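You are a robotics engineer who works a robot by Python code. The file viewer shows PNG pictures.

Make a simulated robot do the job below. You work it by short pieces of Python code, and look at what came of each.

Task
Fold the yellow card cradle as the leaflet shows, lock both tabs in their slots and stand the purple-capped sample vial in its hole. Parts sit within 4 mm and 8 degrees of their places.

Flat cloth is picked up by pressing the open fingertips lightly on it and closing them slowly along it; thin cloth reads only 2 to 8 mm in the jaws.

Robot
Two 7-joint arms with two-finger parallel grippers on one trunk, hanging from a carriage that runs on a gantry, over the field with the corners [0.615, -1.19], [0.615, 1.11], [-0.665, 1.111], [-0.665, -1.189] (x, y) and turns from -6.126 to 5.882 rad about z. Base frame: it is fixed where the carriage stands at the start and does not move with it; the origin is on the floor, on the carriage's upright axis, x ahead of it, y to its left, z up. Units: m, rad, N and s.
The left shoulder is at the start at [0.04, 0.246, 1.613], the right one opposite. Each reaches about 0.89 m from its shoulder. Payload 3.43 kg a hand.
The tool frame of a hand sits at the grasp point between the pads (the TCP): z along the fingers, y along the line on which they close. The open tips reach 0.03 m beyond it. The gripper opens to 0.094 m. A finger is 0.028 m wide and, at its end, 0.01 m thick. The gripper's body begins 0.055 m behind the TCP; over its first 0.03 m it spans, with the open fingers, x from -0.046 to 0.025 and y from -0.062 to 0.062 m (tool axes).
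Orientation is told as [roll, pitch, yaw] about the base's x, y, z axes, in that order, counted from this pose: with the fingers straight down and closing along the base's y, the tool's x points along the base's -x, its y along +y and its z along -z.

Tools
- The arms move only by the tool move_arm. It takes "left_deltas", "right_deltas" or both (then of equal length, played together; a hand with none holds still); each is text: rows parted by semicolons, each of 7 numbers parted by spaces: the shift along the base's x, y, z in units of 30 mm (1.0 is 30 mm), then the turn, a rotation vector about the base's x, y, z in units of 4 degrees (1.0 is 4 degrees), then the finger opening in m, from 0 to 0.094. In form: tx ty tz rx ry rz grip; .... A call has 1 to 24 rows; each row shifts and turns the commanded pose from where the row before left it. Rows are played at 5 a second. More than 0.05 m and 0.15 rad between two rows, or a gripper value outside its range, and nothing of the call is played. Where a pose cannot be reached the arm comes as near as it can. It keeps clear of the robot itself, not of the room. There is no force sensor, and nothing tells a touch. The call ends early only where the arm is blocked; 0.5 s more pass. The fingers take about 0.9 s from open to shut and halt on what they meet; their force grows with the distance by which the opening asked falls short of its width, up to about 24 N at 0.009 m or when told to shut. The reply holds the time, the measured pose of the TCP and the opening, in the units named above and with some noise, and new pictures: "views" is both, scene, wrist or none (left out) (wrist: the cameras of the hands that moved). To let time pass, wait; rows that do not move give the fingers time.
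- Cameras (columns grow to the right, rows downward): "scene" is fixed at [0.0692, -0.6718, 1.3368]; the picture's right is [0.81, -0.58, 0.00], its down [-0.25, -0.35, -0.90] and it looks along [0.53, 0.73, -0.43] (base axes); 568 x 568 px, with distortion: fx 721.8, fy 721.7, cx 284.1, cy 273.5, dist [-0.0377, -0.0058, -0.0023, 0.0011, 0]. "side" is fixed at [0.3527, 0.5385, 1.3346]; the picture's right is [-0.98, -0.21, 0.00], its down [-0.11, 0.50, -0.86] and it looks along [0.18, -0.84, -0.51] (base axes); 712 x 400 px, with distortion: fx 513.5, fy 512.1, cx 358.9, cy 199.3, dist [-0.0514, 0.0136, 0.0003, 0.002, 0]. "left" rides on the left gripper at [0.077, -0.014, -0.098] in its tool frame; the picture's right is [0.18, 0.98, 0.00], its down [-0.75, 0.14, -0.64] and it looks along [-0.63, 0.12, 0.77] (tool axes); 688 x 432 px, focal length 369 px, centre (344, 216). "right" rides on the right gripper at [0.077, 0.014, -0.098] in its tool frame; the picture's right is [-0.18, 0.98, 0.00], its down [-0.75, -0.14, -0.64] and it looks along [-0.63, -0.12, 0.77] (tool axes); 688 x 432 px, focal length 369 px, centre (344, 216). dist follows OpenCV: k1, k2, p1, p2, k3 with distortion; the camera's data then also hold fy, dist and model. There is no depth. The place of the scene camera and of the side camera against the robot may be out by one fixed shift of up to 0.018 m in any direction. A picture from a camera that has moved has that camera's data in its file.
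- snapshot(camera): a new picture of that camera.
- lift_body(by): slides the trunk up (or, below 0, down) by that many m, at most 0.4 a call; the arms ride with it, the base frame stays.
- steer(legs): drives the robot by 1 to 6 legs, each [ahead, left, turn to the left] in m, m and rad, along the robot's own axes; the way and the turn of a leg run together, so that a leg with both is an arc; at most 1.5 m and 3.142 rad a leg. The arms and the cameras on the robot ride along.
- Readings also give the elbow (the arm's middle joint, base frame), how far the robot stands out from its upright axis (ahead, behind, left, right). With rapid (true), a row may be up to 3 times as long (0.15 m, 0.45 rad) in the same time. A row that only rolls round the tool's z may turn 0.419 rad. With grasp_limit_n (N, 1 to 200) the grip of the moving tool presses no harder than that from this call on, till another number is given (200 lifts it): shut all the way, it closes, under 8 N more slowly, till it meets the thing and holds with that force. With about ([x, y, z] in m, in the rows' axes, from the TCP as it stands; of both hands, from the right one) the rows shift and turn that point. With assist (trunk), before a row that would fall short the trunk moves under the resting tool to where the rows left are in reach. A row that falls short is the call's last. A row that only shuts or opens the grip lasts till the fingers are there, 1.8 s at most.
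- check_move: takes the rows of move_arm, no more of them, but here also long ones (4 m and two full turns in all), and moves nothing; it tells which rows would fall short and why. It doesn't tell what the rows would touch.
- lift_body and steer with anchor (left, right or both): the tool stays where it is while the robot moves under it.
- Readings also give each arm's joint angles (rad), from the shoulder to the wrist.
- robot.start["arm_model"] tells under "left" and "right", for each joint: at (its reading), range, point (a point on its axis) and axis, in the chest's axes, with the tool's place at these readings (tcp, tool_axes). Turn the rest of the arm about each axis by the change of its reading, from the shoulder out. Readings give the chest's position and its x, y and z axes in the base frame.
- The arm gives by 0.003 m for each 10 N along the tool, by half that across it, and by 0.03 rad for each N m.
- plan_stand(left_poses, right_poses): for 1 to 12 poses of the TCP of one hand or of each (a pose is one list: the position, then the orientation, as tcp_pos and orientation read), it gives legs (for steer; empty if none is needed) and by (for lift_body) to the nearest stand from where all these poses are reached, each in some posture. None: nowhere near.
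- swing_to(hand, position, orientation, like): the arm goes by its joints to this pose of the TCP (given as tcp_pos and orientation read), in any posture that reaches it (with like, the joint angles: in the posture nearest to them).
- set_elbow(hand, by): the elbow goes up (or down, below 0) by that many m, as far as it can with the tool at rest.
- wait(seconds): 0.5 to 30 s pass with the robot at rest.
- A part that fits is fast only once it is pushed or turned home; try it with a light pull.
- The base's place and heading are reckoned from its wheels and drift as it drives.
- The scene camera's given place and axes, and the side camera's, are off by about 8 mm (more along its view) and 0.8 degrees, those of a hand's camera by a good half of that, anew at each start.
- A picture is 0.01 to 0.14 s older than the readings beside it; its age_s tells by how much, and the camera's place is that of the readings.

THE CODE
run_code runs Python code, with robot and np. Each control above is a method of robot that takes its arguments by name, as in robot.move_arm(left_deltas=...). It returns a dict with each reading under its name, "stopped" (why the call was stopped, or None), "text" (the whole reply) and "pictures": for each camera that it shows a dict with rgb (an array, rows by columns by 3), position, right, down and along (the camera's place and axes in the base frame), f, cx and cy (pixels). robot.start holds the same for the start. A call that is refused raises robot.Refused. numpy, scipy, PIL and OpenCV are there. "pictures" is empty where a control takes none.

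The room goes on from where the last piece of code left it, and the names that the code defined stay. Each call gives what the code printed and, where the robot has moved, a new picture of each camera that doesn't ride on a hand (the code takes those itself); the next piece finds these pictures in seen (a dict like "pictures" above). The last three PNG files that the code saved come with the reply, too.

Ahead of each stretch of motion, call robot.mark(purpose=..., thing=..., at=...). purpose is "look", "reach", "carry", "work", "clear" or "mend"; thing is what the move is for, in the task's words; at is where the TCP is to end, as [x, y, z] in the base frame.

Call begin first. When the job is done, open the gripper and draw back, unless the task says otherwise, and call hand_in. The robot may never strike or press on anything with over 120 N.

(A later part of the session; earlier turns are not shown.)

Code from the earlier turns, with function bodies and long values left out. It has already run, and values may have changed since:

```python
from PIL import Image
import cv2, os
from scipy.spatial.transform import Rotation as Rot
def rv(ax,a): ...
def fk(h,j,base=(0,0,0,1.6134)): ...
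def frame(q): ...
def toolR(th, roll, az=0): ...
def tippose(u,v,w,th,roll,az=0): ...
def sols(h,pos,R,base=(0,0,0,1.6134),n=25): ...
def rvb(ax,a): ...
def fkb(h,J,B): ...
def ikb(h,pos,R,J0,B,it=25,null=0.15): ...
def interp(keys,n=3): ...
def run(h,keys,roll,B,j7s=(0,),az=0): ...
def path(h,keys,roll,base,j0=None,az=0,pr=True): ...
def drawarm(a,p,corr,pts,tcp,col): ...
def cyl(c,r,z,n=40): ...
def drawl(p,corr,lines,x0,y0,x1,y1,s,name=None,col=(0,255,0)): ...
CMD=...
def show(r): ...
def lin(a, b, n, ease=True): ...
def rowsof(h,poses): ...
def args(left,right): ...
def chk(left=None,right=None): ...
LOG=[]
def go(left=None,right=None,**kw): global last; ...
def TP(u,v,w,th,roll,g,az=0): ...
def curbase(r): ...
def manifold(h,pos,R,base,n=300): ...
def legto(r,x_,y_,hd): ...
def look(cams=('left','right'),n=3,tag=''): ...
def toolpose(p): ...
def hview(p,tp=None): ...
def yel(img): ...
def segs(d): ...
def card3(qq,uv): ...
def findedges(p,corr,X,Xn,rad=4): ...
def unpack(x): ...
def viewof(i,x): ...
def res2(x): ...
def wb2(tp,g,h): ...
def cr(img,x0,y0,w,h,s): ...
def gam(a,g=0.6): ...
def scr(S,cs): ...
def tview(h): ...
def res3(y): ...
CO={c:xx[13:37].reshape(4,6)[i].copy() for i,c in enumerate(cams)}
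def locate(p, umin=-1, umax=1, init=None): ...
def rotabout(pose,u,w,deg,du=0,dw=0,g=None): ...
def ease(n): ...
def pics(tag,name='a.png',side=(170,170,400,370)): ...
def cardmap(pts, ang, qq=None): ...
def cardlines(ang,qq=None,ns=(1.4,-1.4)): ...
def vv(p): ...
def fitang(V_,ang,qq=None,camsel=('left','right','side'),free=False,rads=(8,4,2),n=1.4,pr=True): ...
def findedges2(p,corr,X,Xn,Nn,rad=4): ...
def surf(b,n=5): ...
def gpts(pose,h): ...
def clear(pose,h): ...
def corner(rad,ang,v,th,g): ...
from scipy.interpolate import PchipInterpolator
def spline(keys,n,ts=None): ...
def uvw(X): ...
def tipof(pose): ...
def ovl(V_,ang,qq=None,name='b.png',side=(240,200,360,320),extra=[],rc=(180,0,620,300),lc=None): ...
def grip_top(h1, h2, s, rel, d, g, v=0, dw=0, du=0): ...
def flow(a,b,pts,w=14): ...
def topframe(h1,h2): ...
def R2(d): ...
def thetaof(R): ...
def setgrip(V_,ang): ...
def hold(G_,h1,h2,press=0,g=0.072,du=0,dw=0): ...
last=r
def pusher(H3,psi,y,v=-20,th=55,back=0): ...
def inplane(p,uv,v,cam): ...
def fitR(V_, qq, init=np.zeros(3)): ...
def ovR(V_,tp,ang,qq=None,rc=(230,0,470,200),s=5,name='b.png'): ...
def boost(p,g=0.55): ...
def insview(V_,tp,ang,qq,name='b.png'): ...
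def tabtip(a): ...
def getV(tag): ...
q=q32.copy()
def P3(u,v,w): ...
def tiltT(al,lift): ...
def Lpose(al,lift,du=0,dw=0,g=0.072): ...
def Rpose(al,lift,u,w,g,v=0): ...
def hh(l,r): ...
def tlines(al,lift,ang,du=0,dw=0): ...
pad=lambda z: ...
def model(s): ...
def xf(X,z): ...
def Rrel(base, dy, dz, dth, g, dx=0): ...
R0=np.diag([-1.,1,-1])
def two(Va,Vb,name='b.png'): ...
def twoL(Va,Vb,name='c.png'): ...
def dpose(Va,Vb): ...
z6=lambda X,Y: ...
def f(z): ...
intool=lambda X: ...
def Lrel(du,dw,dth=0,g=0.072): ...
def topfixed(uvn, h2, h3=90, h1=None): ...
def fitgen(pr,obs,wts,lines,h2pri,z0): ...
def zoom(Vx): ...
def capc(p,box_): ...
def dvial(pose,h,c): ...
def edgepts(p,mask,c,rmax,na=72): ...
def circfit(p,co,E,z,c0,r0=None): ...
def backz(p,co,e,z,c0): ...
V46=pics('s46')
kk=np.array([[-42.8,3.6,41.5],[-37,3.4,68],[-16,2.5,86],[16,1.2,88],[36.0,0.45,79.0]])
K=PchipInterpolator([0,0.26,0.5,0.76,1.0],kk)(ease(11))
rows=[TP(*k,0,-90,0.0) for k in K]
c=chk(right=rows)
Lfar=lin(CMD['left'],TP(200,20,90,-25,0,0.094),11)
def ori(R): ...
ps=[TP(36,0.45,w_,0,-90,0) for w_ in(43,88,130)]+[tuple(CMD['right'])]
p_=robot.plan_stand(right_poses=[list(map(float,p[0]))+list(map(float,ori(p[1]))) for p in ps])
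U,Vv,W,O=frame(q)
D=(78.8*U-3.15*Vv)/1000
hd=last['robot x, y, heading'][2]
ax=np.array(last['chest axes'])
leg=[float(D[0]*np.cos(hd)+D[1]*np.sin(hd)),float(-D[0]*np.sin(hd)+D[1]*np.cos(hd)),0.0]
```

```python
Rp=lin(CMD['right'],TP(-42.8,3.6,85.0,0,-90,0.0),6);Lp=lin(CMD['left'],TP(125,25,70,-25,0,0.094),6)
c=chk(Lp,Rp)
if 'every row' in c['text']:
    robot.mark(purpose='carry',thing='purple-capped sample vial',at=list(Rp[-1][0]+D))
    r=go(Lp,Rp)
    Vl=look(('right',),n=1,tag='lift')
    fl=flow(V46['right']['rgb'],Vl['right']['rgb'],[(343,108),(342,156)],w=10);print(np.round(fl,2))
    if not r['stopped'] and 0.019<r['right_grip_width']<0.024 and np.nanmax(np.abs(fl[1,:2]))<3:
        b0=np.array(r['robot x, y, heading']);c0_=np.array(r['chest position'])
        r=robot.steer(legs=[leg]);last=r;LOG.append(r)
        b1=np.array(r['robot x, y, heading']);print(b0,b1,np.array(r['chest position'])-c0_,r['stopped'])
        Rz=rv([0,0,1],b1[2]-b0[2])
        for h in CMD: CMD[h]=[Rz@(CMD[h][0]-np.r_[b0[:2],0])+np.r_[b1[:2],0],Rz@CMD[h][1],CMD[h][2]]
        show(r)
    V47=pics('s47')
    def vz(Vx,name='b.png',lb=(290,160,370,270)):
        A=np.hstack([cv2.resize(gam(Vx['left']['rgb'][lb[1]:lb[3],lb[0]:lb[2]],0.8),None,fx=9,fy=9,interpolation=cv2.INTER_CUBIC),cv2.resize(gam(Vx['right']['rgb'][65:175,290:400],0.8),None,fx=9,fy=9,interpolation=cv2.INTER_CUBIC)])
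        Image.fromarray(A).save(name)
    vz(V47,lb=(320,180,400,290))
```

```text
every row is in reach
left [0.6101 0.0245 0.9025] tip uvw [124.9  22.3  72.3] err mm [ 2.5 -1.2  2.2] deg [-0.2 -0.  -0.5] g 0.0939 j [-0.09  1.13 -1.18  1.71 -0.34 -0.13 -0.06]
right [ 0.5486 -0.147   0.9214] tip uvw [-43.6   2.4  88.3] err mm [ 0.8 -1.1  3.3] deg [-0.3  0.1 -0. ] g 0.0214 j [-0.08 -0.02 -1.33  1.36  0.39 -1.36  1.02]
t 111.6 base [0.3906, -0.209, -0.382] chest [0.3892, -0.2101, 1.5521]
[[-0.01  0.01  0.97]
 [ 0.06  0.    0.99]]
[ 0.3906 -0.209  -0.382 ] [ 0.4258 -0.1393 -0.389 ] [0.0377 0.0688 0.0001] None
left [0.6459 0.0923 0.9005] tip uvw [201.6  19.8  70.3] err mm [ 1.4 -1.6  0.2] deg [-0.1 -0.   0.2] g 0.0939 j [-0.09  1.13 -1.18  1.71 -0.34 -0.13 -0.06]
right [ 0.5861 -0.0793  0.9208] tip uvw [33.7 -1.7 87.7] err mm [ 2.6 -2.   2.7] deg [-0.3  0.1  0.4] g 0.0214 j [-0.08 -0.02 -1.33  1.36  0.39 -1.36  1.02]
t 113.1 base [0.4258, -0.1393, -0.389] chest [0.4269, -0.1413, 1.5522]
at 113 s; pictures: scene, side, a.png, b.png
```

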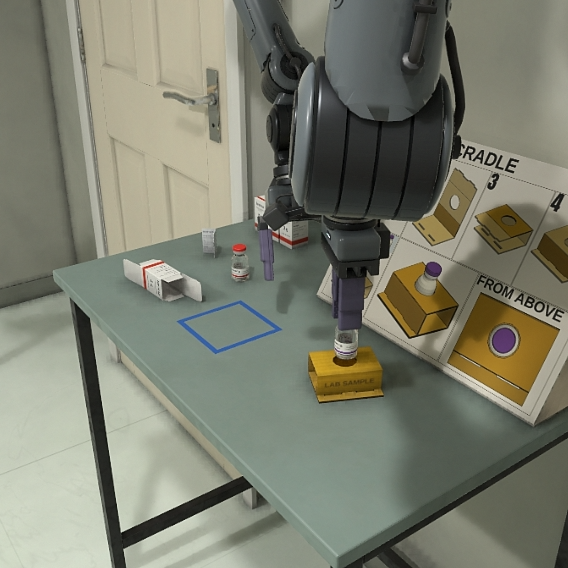

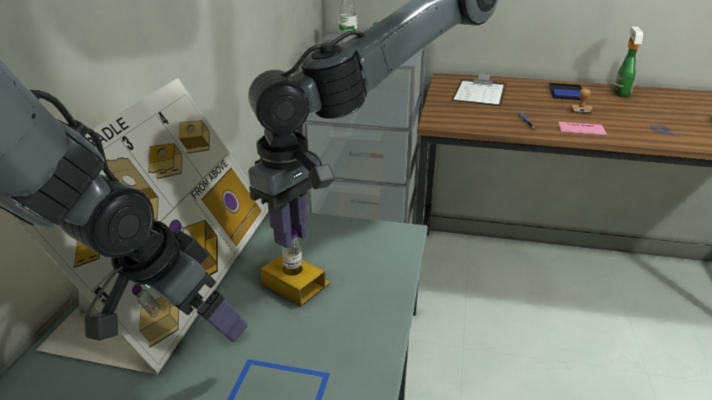

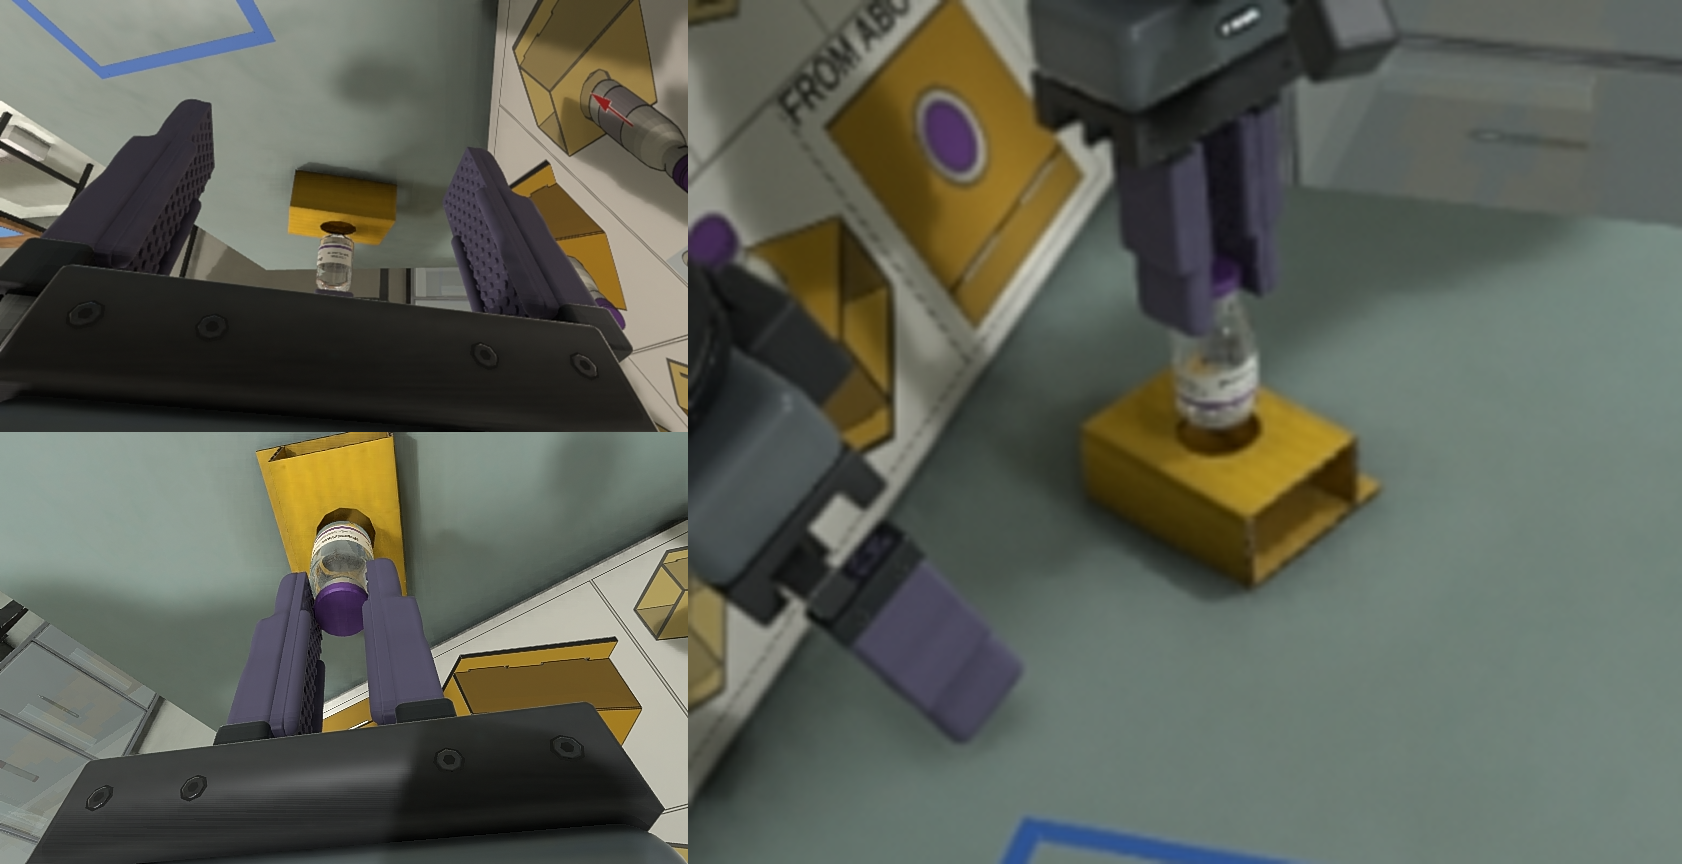

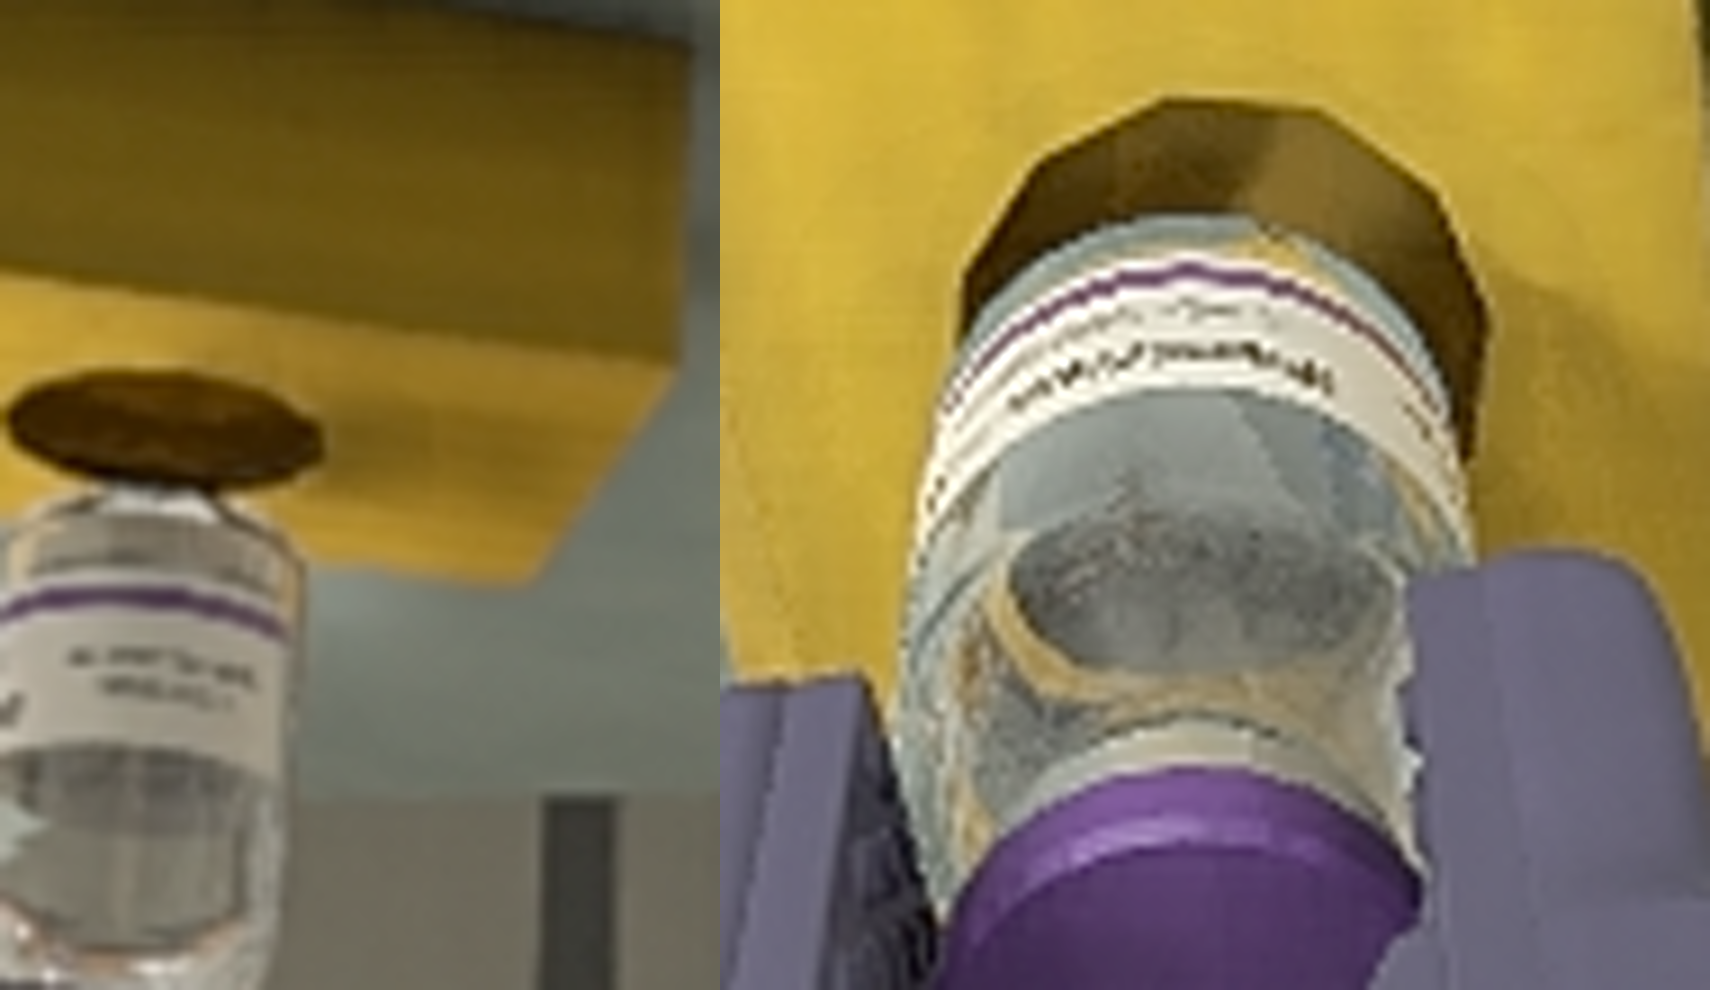

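```python
Vz2=look(('left','right'),n=6,tag='s47h');prr=vv(Vz2['right']);pll=vv(Vz2['left'])
hv=np.array([(962,283),(1034,168),(1168,97),(1318,110),(1440,192),(1491,322),(1472,462)],float)-[720,0];hv=(hv+.5)/9-.5+[290,65]
Hs=np.array([uvw(backz(prr,CO['right'],e,q[3]+0.0314,P3(37,0,31))) for e in hv]);print(np.round(Hs,1))
an=np.radians([150,120,90,60,30,0,-30]);hc=(Hs[:,:2]-15.77*np.c_[np.cos(an),np.sin(an)]);print('hole',np.round(hc.mean(0),2),np.round(hc.std(0),2))
tp,tR=toolpose(Vz2['right']);tp6,tR6=toolpose(V46['right'])
print('tool now',np.round(uvw(tp),2),'at grasp',np.round(uvw(tp6),2))
# vial axis from its cap in this same picture
rgb=Vz2['right']['rgb'].astype(float)
def capfit(Vx,zt):
    p=vv(Vx);rgb=Vx['rgb'].astype(float);pm=np.minimum(rgb[...,2]-rgb[...,1],45);E=edgepts(p,pm,np.array([342.,176.]),33)
    a=np.degrees(np.arctan2(E[:,1]-176,E[:,0]-342));far=E[(a>50)&(a<125)];near=E[(a>-145)&(a<-45)]
    f_,s1=circfit(p,CO['right'],far,zt,toolpose(Vx)[0],10.94);n_,s2=circfit(p,CO['right'],near,zt-0.004,toolpose(Vx)[0],10.72)
    return np.round(uvw([f_[0],f_[1],zt]),2),np.round(uvw([n_[0],n_[1],zt]),2),round(s1,2),round(s2,2)
print('cap at grasp',capfit(V46['right'],0.860));print('cap now',capfit(Vz2['right'],0.860+tp[2]-tp6[2]))
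foot=tp+tR@(tR6.T@(P3(-42.7,3.2,-2.8)-tp6));print('foot by pose',np.round(uvw(foot),2))
fw=uvw(foot)
L=[cyl(foot,0.0148,foot[2]+h_/1000) for h_ in(4,20,36)]+[cyl(P3(*hc.mean(0),0),0.0153,q[3]+0.0314)]
a=drawl(prr,CO['right'],L,290,65,400,175,8);b=drawl(pll,CO['left'],L,305,200,370,300,9)
H=max(a.shape[0],b.shape[0]);pad=lambda z:np.pad(z,((0,H-z.shape[0]),(0,0),(0,0)))
raw=cv2.resize(gam(Vz2['left']['rgb'][200:300,310:365],0.8),None,fx=9,fy=9,interpolation=cv2.INTER_CUBIC)
Image.fromarray(np.hstack([pad(a),pad(b),pad(raw)])).save('b.png')
```

```text
[[22.4  7.  31.4]
 [27.8 12.7 31.4]
 [35.8 15.2 31.4]
 [43.8 13.  31.4]
 [49.8  7.3 31.4]
 [51.6 -0.7 31.4]
 [49.4 -8.9 31.4]]
hole [35.88 -0.77] [0.14 0.16]
tool now [ 34.4   -0.89 118.02] at grasp [-42.47   3.01  74.03]
cap at grasp (array([-42.27,   3.5 ,  56.92]), array([-42.46,   3.99,  56.92]), np.float64(0.07), np.float64(0.07))
cap now (array([ 34.59,  -0.34, 100.91]), array([ 34.5 ,   0.06, 100.91]), np.float64(0.05), np.float64(0.05))
foot by pose [34.14 -0.67 41.19]
at 113 s; pictures: b.png
```

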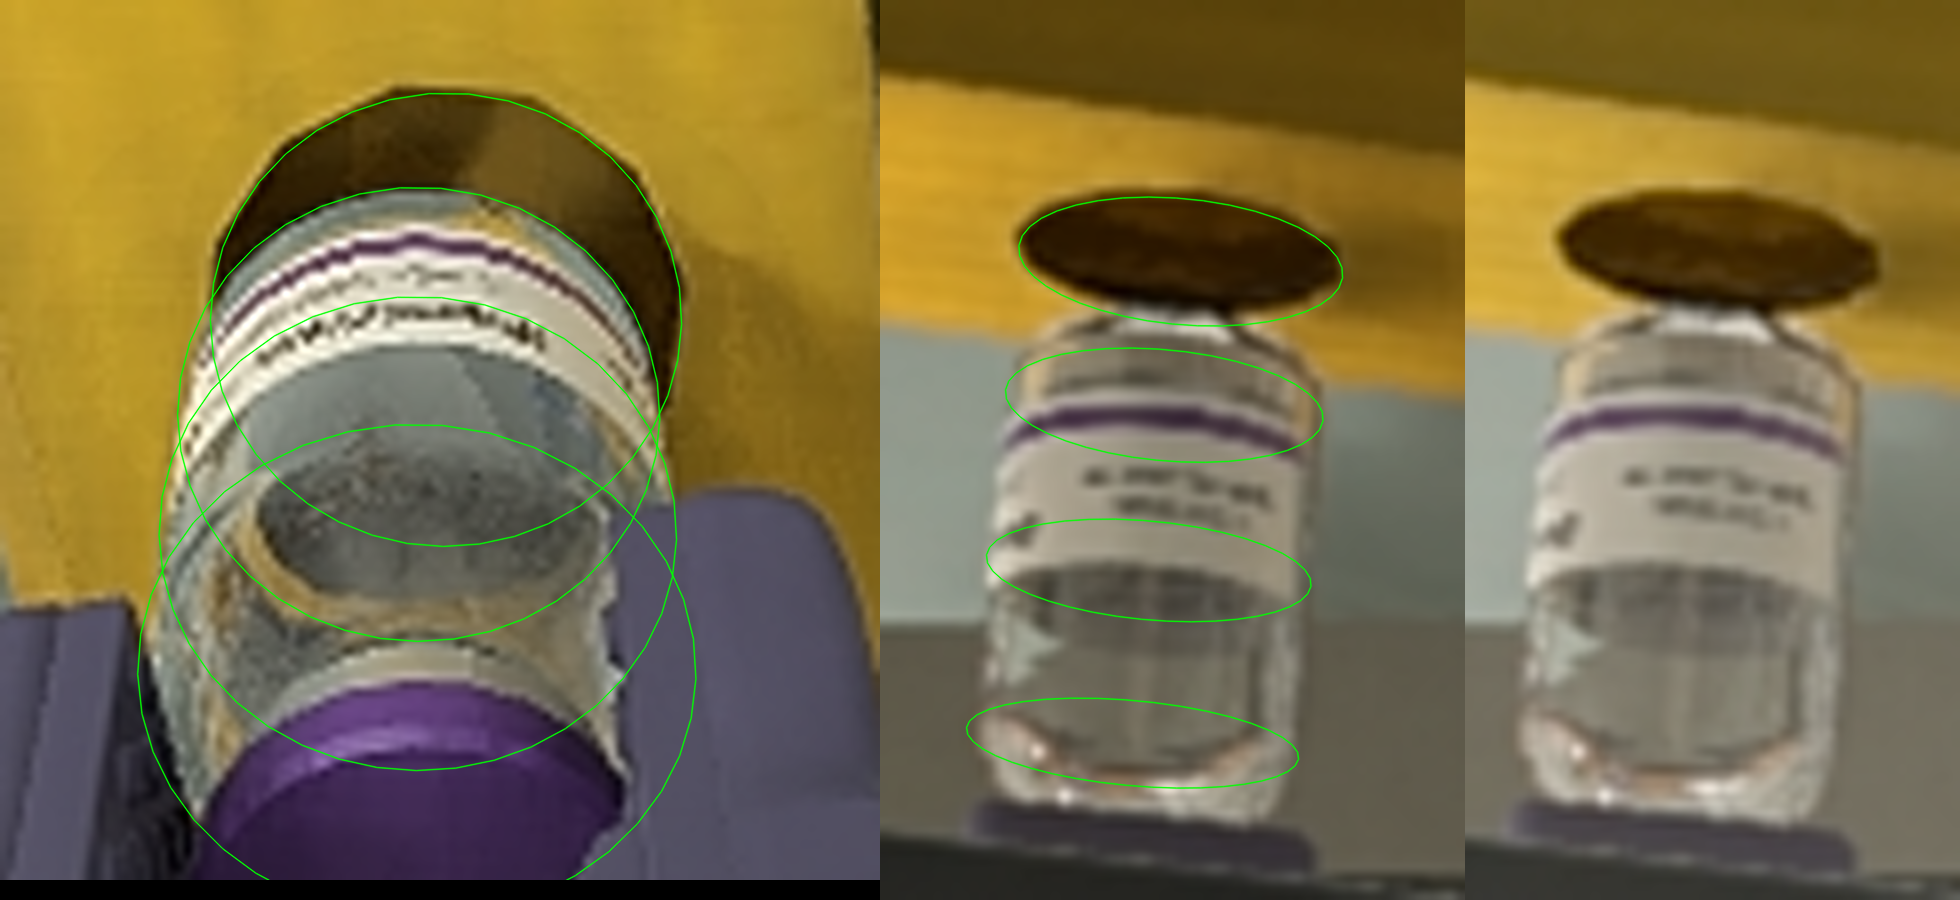

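```python
U,Vv,W,O=frame(q);Rh=tuple(CMD['right'])
def Rd(du,dv,dw,g=0.0): return (Rh[0]+(du*U+dv*Vv+dw*W)/1000,Rh[1],g)
rows=[Rd(1.1,0.15,-2),Rd(1.65,0.25,-5.5),Rd(1.65,0.25,-9),Rd(1.65,0.25,-12.5),Rd(1.65,0.25,-15.5)]
c=chk(right=rows+[Rd(1.65,0.25,-43)])
if 'every row' in c['text']:
    robot.mark(purpose='carry',thing='purple-capped sample vial into its hole',at=list(Rd(1.65,0.25,-41.5)[0]))
    r=go(right=rows)
    V48=pics('s48');vz(V48,lb=(300,180,380,290))
    print('vial in hand',np.round(flow(Vz2['right']['rgb'],V48['right']['rgb'],[(343,108),(342,156)],w=8),2))
    print('cradle (left cam)',np.round(flow(Vz2['left']['rgb'],V48['left']['rgb'],[(298,175),(393,186),(292,230),(380,240)],w=8),2))
```

```text
every row is in reach
left [0.6462 0.0928 0.9005] tip uvw [202.1  19.7  70.3] err mm [ 1.7 -1.1  0.2] deg [-0.1 -0.   0.2] g 0.0939 j [-0.09  1.13 -1.18  1.71 -0.34 -0.13 -0.06]
right [ 0.5863 -0.0753  0.9058] tip uvw [37.4 -0.1 72.7] err mm [2.3 0.4 3.2] deg [-0.3  0.1  0.4] g 0.0214 j [-0.09 -0.04 -1.31  1.3   0.37 -1.3   1.02]
t 114.4 base [0.4259, -0.1389, -0.389] chest [0.4271, -0.1409, 1.5522]
vial in hand [[-0.    0.03  0.99]
 [-0.03  0.01  1.  ]]
cradle (left cam) [[  0.08   0.24   1.  ]
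 [ -0.13   0.26   0.92]
 [  0.16   0.27   0.98]
 [-11.11  -0.77   0.89]]
at 114 s; pictures: scene, side, a.png, b.png
```

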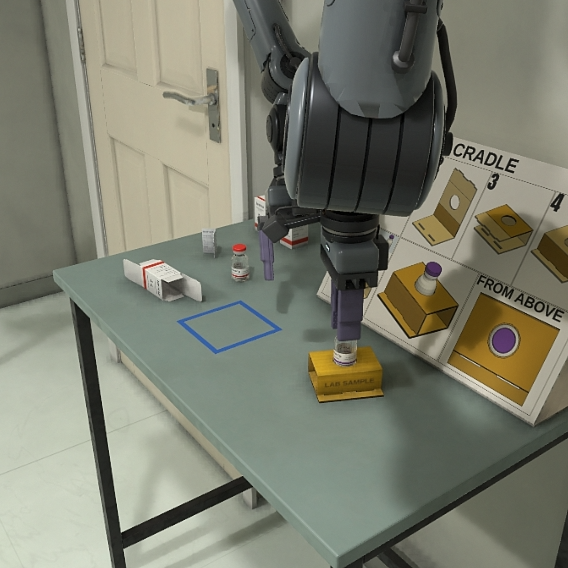

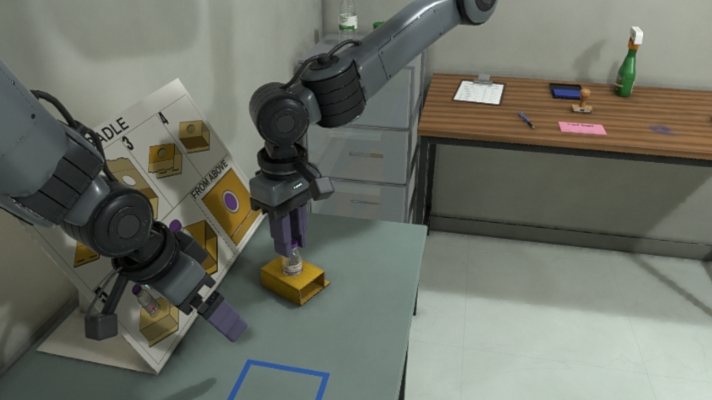

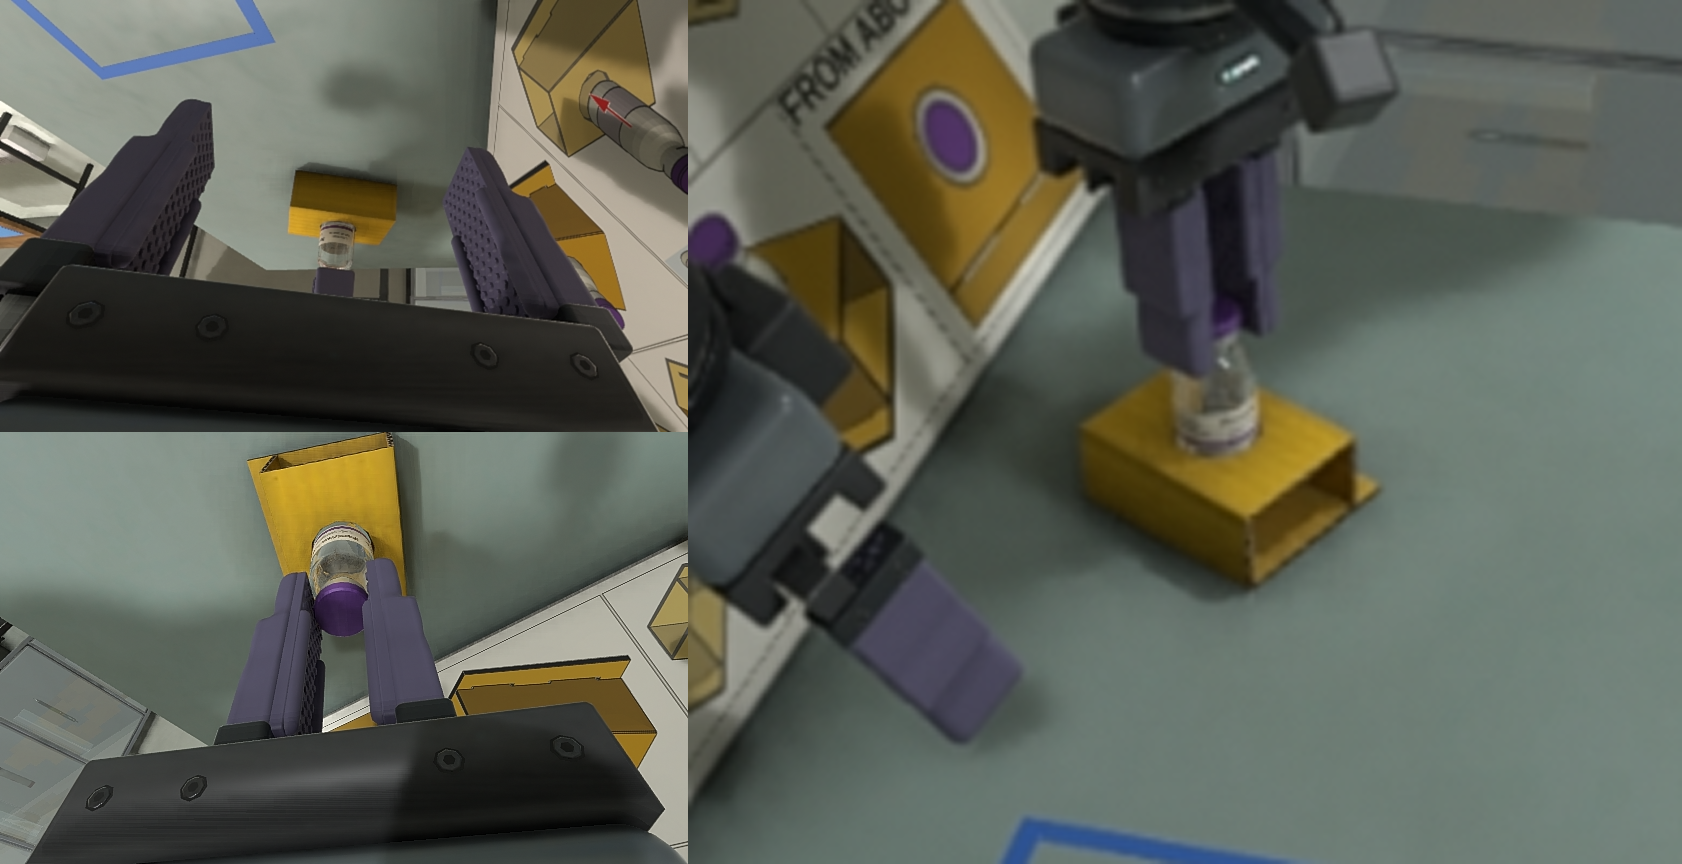

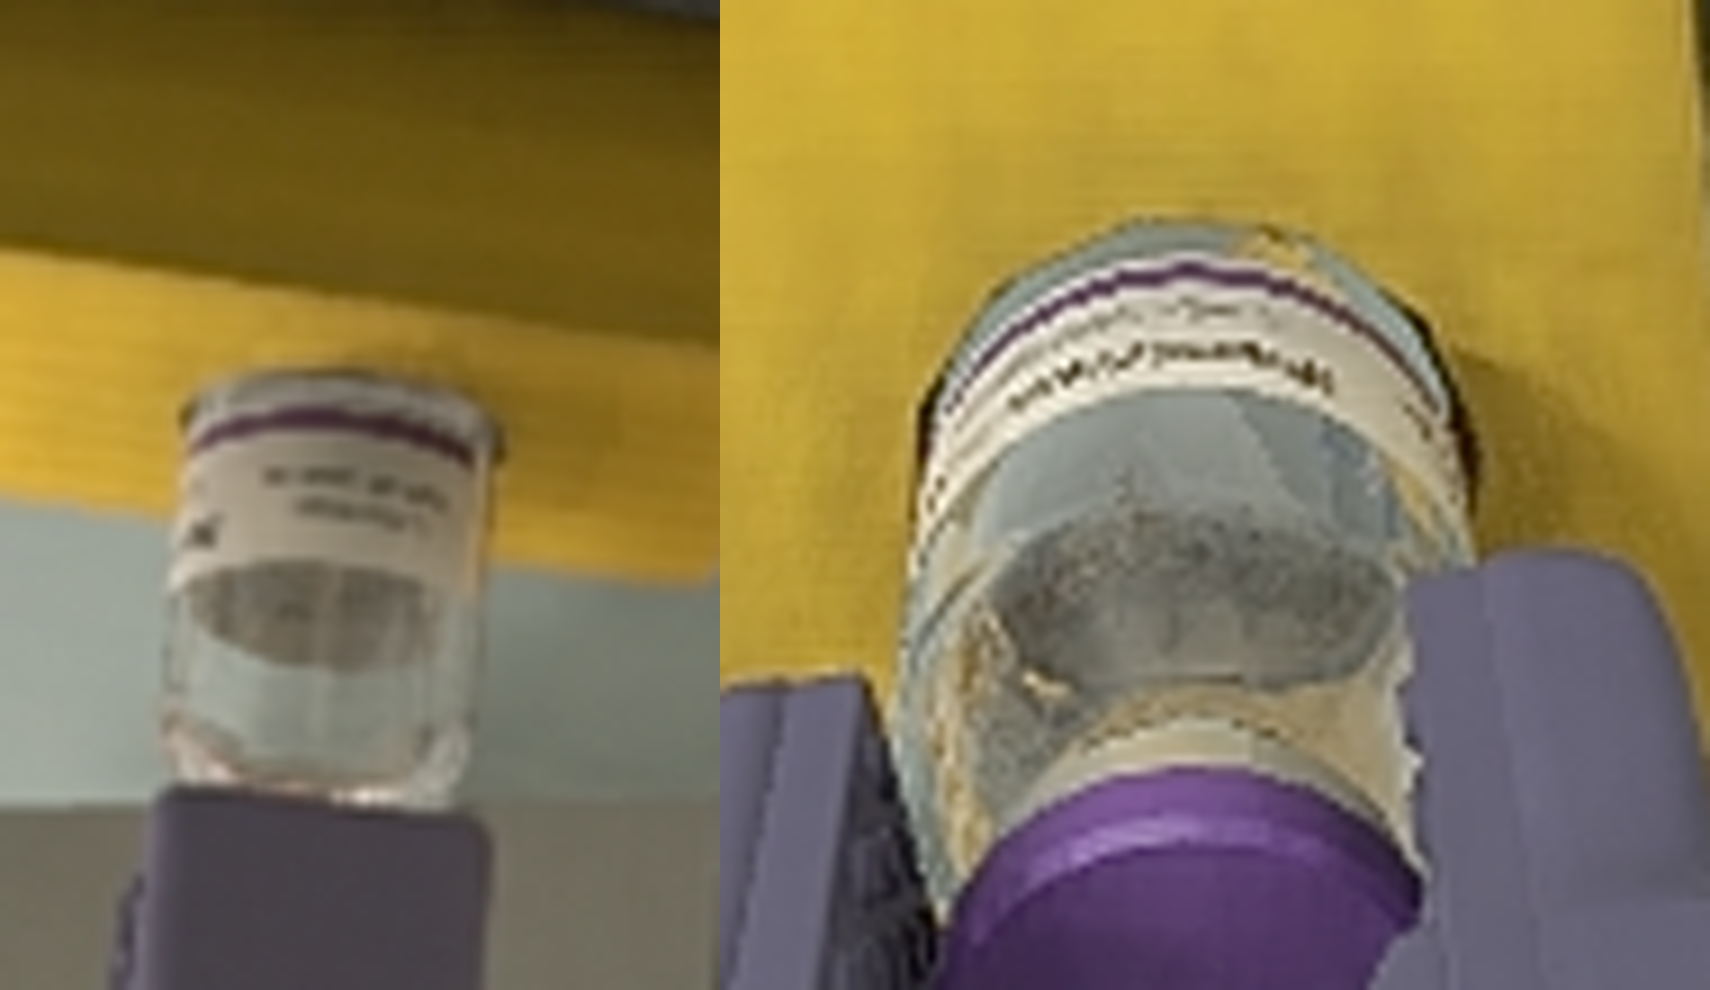

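```python
rows=[Rd(1.65,0.25,w_) for w_ in(-19.5,-25.5,-31.5,-36.5,-39.5,-41.2,-42.0)]
robot.mark(purpose='carry',thing='purple-capped sample vial into its hole',at=list(rows[-1][0]))
r=go(right=rows)
V49=pics('s49');vz(V49,lb=(300,180,380,290))
print('vial in hand',np.round(flow(Vz2['right']['rgb'],V49['right']['rgb'],[(342,156),(342,196)],w=8),2))
print('cradle (left cam)',np.round(flow(Vz2['left']['rgb'],V49['left']['rgb'],[(298,175),(393,186),(292,230)],w=8),2))
print('tool',np.round(uvw(toolpose(V49['right'])[0]),2),'expected w on the floor',74.03+2.8)
```

```text
left [0.6462 0.0925 0.9005] tip uvw [201.9  19.6  70.3] err mm [ 1.7 -1.4  0.2] deg [-0.1 -0.   0.2] g 0.0939 j [-0.09  1.13 -1.18  1.71 -0.34 -0.13 -0.06]
right [ 0.5869 -0.077   0.8798] tip uvw [36.1 -1.4 46.7] err mm [ 2.9 -1.3  3.7] deg [-0.3  0.1  0.4] g 0.0214 j [-0.09 -0.08 -1.27  1.19  0.34 -1.22  1.02]
t 116.0 base [0.4259, -0.139, -0.389] chest [0.4271, -0.1411, 1.5524]
vial in hand [[-0.13  0.03  0.99]
 [ 0.04 -0.59  0.66]]
cradle (left cam) [[ 0.04 -0.17  1.  ]
 [ 0.3   0.25  0.97]
 [-0.15 -0.13  0.98]]
tool [35.88 -0.97 76.68] expected w on the floor 76.83
at 116 s; pictures: scene, side, a.png, b.png
```

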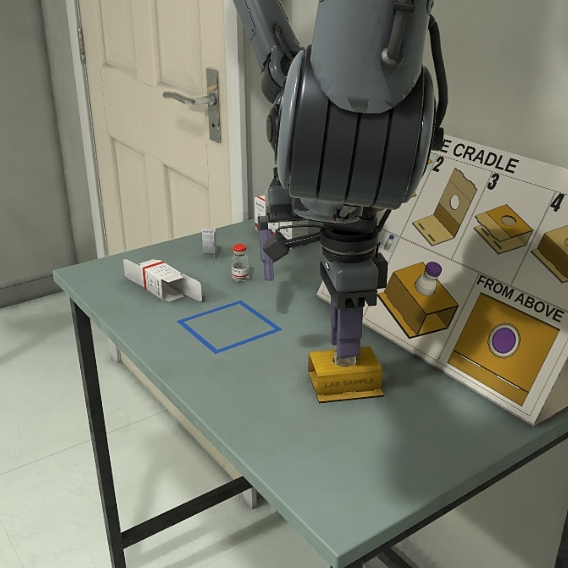

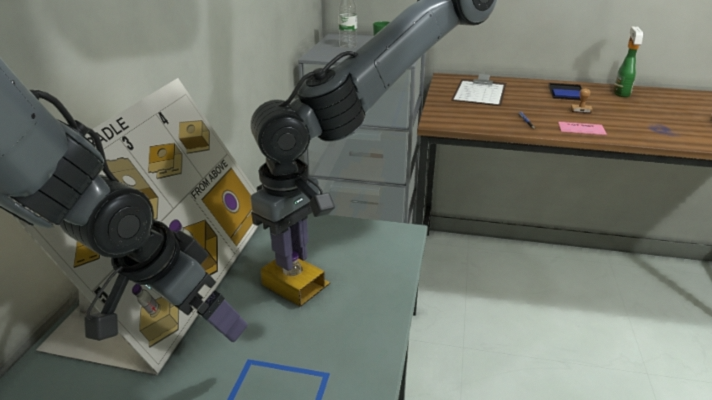

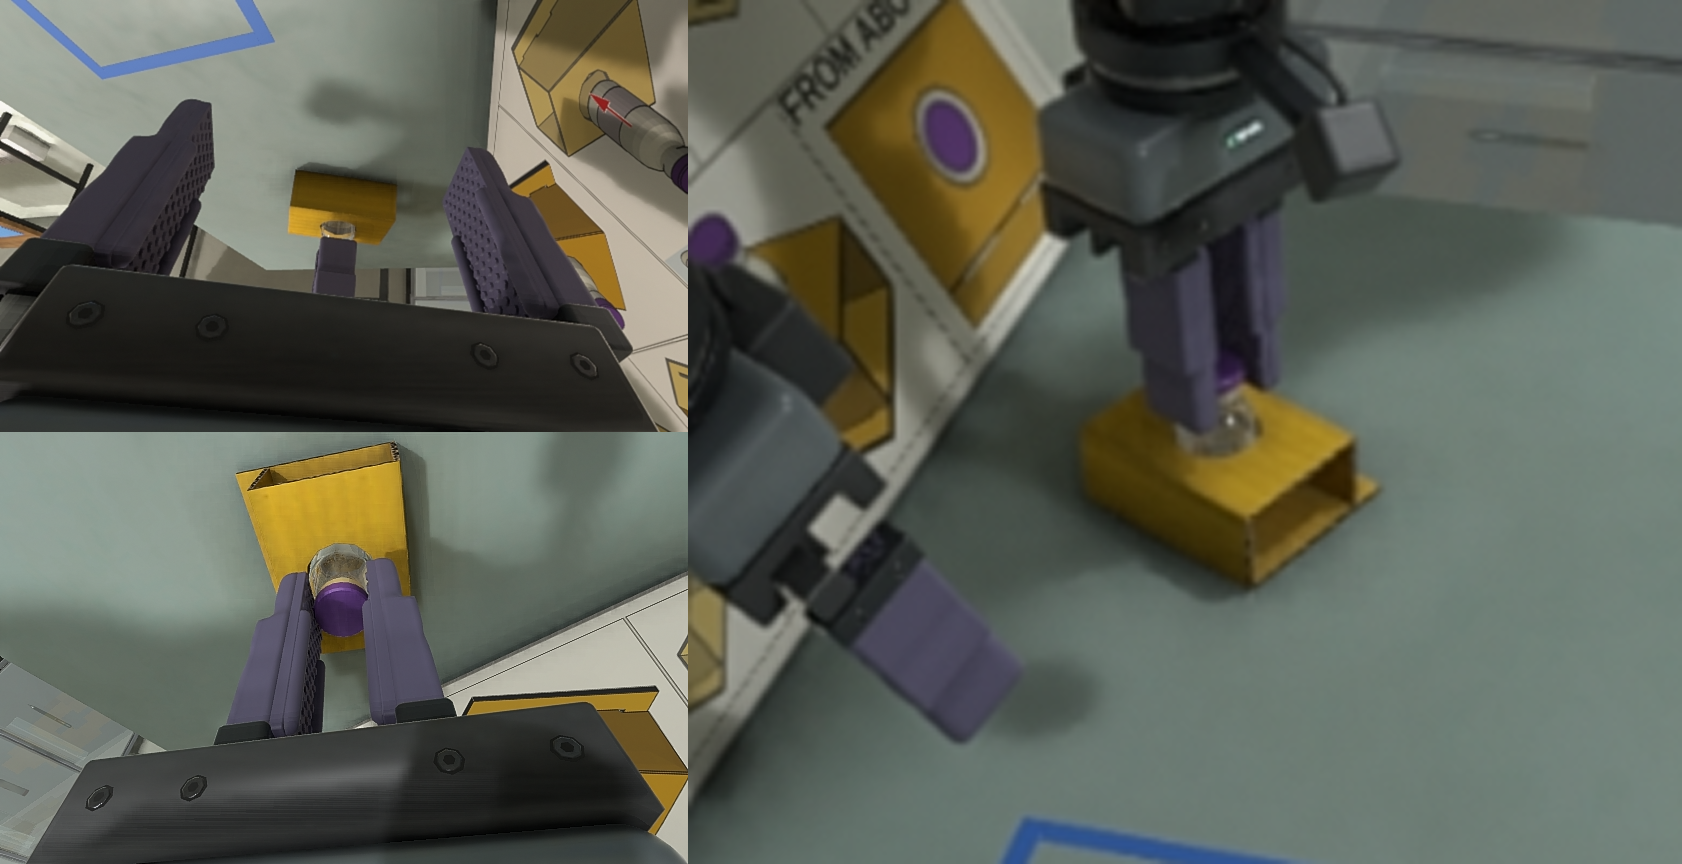

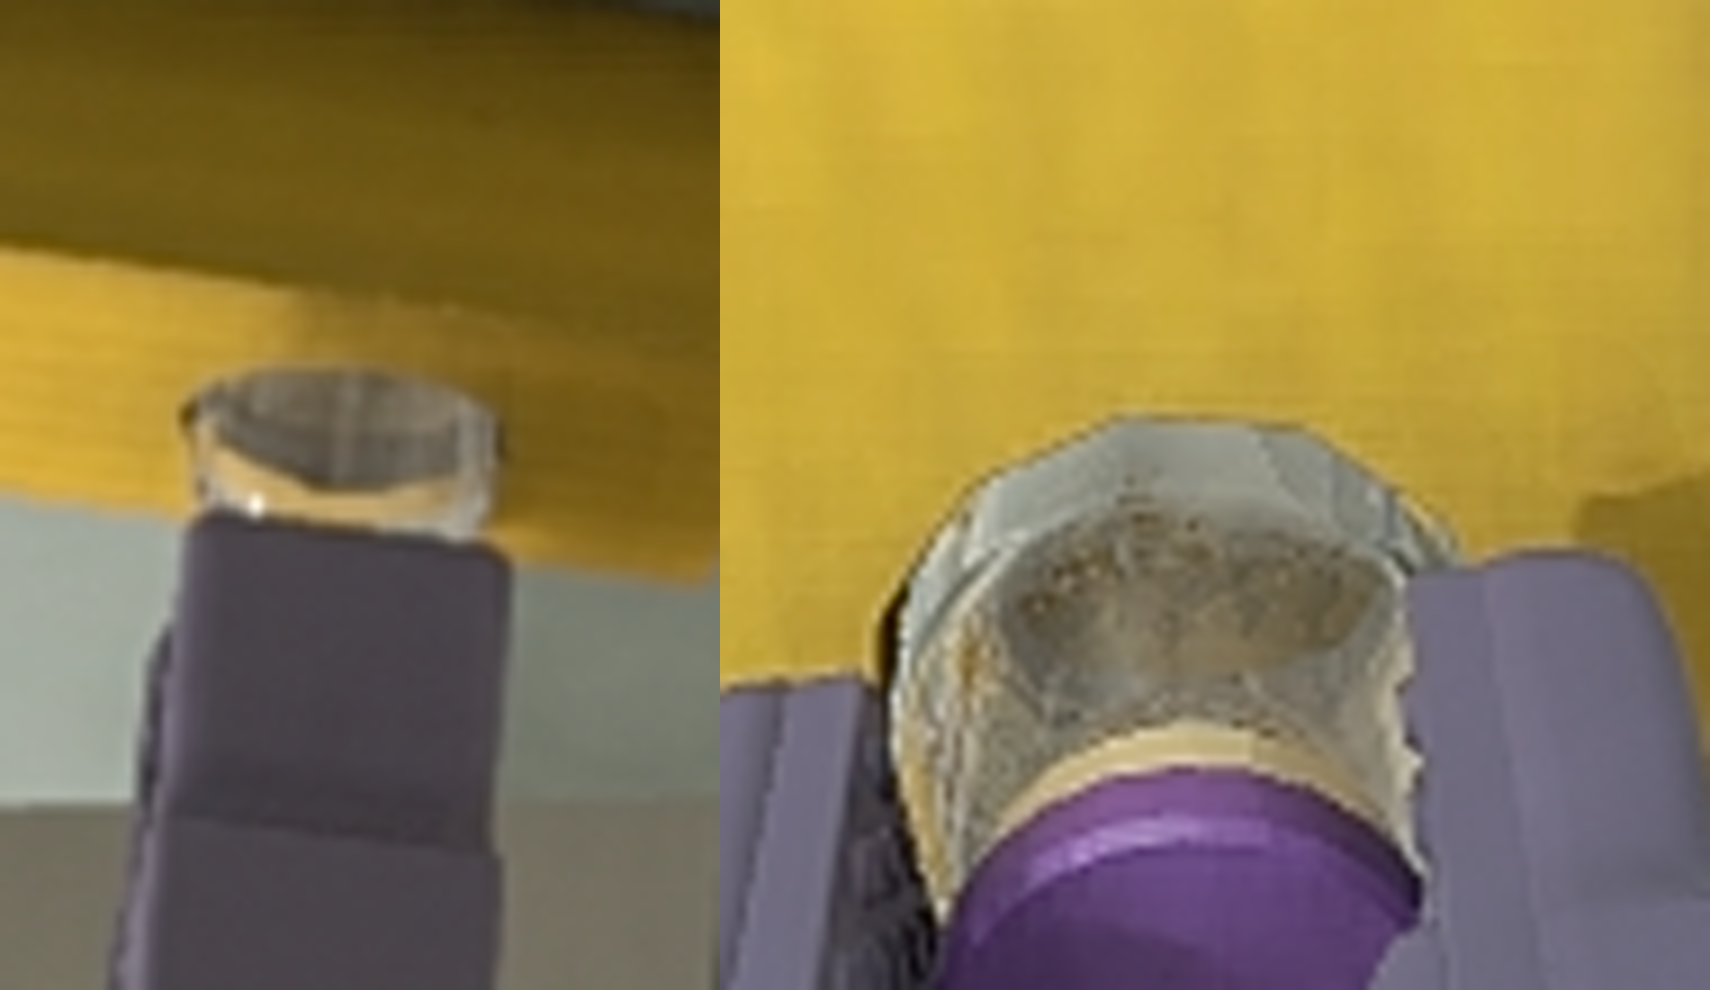

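```python
tq=tipof(CMD['right']);print(tq)
rows=[Rd(1.65,0.25,-43.3),Rd(1.65,0.25,-43.3,0.042)]
kk=np.array([[0,0,-1.3,0,0.042],[-1,0,30,0,0.050],[-22,4,68,5,0.062],[-50,10,95,12,0.07]])
K=PchipInterpolator([0,0.35,0.7,1.0],kk)(ease(9))
for k in K:
    Rn=rv(Vv,np.radians(-k[3]))@Rh[1];tip=Rd(1.65+k[0],0.25+k[1],-42+k[2])[0]+0.03*Rh[1][:,2];rows.append((tip-0.03*Rn[:,2],Rn,k[4]))
c=chk(right=rows)
print([np.round(tipof(x)) for x in rows[2:]],thetaof(rows[-1][1]))
if 'every row' in c['text']:
    robot.mark(purpose='clear',thing='purple-capped sample vial in the cradle',at=list(rows[-1][0]))
    r=go(right=rows)
    V50=pics('s50')
    Vf=look(('scene','side','right','left'),n=5,tag='final')
    A=np.hstack([cv2.resize(gam(Vf['scene']['rgb'][315:415,295:395],0.8),None,fx=8,fy=8,interpolation=cv2.INTER_CUBIC),cv2.resize(gam(Vf['side']['rgb'][230:310,255:335],0.8),None,fx=10,fy=10,interpolation=cv2.INTER_CUBIC)])
    Image.fromarray(A).save('b.png')
```

```text
[36.1274  1.8648 43.    ]
every row is in reach
[array([36.,  2., 47.]), array([36.,  2., 55.]), array([35.,  2., 67.]), array([33.,  2., 81.]), array([24.,  4., 98.]), array([ 13.,   6., 113.]), array([  2.,   8., 124.]), array([ -7.,  10., 133.]), array([-14.,  12., 138.])] 12.000000000000002
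left [0.6459 0.0953 0.9002] tip uvw [204.3  21.1  70. ] err mm [ 1.4  1.4 -0.1] deg [-0.1 -0.   0.2] g 0.0939 j [-0.09  1.13 -1.18  1.71 -0.34 -0.13 -0.06]
right [ 0.5529 -0.1235  0.9713] tip uvw [-14.3   8.9 138.9] err mm [ 2.6 -1.6  0.9] deg [-0.2  0.   0.5] g 0.0697 j [-0.27  0.23 -1.18  1.8   0.32 -1.27  0.92]
t 119.1 base [0.4259, -0.1389, -0.389] chest [0.4272, -0.1408, 1.5522]
at 119 s; pictures: scene, side, a.png, b.png
```

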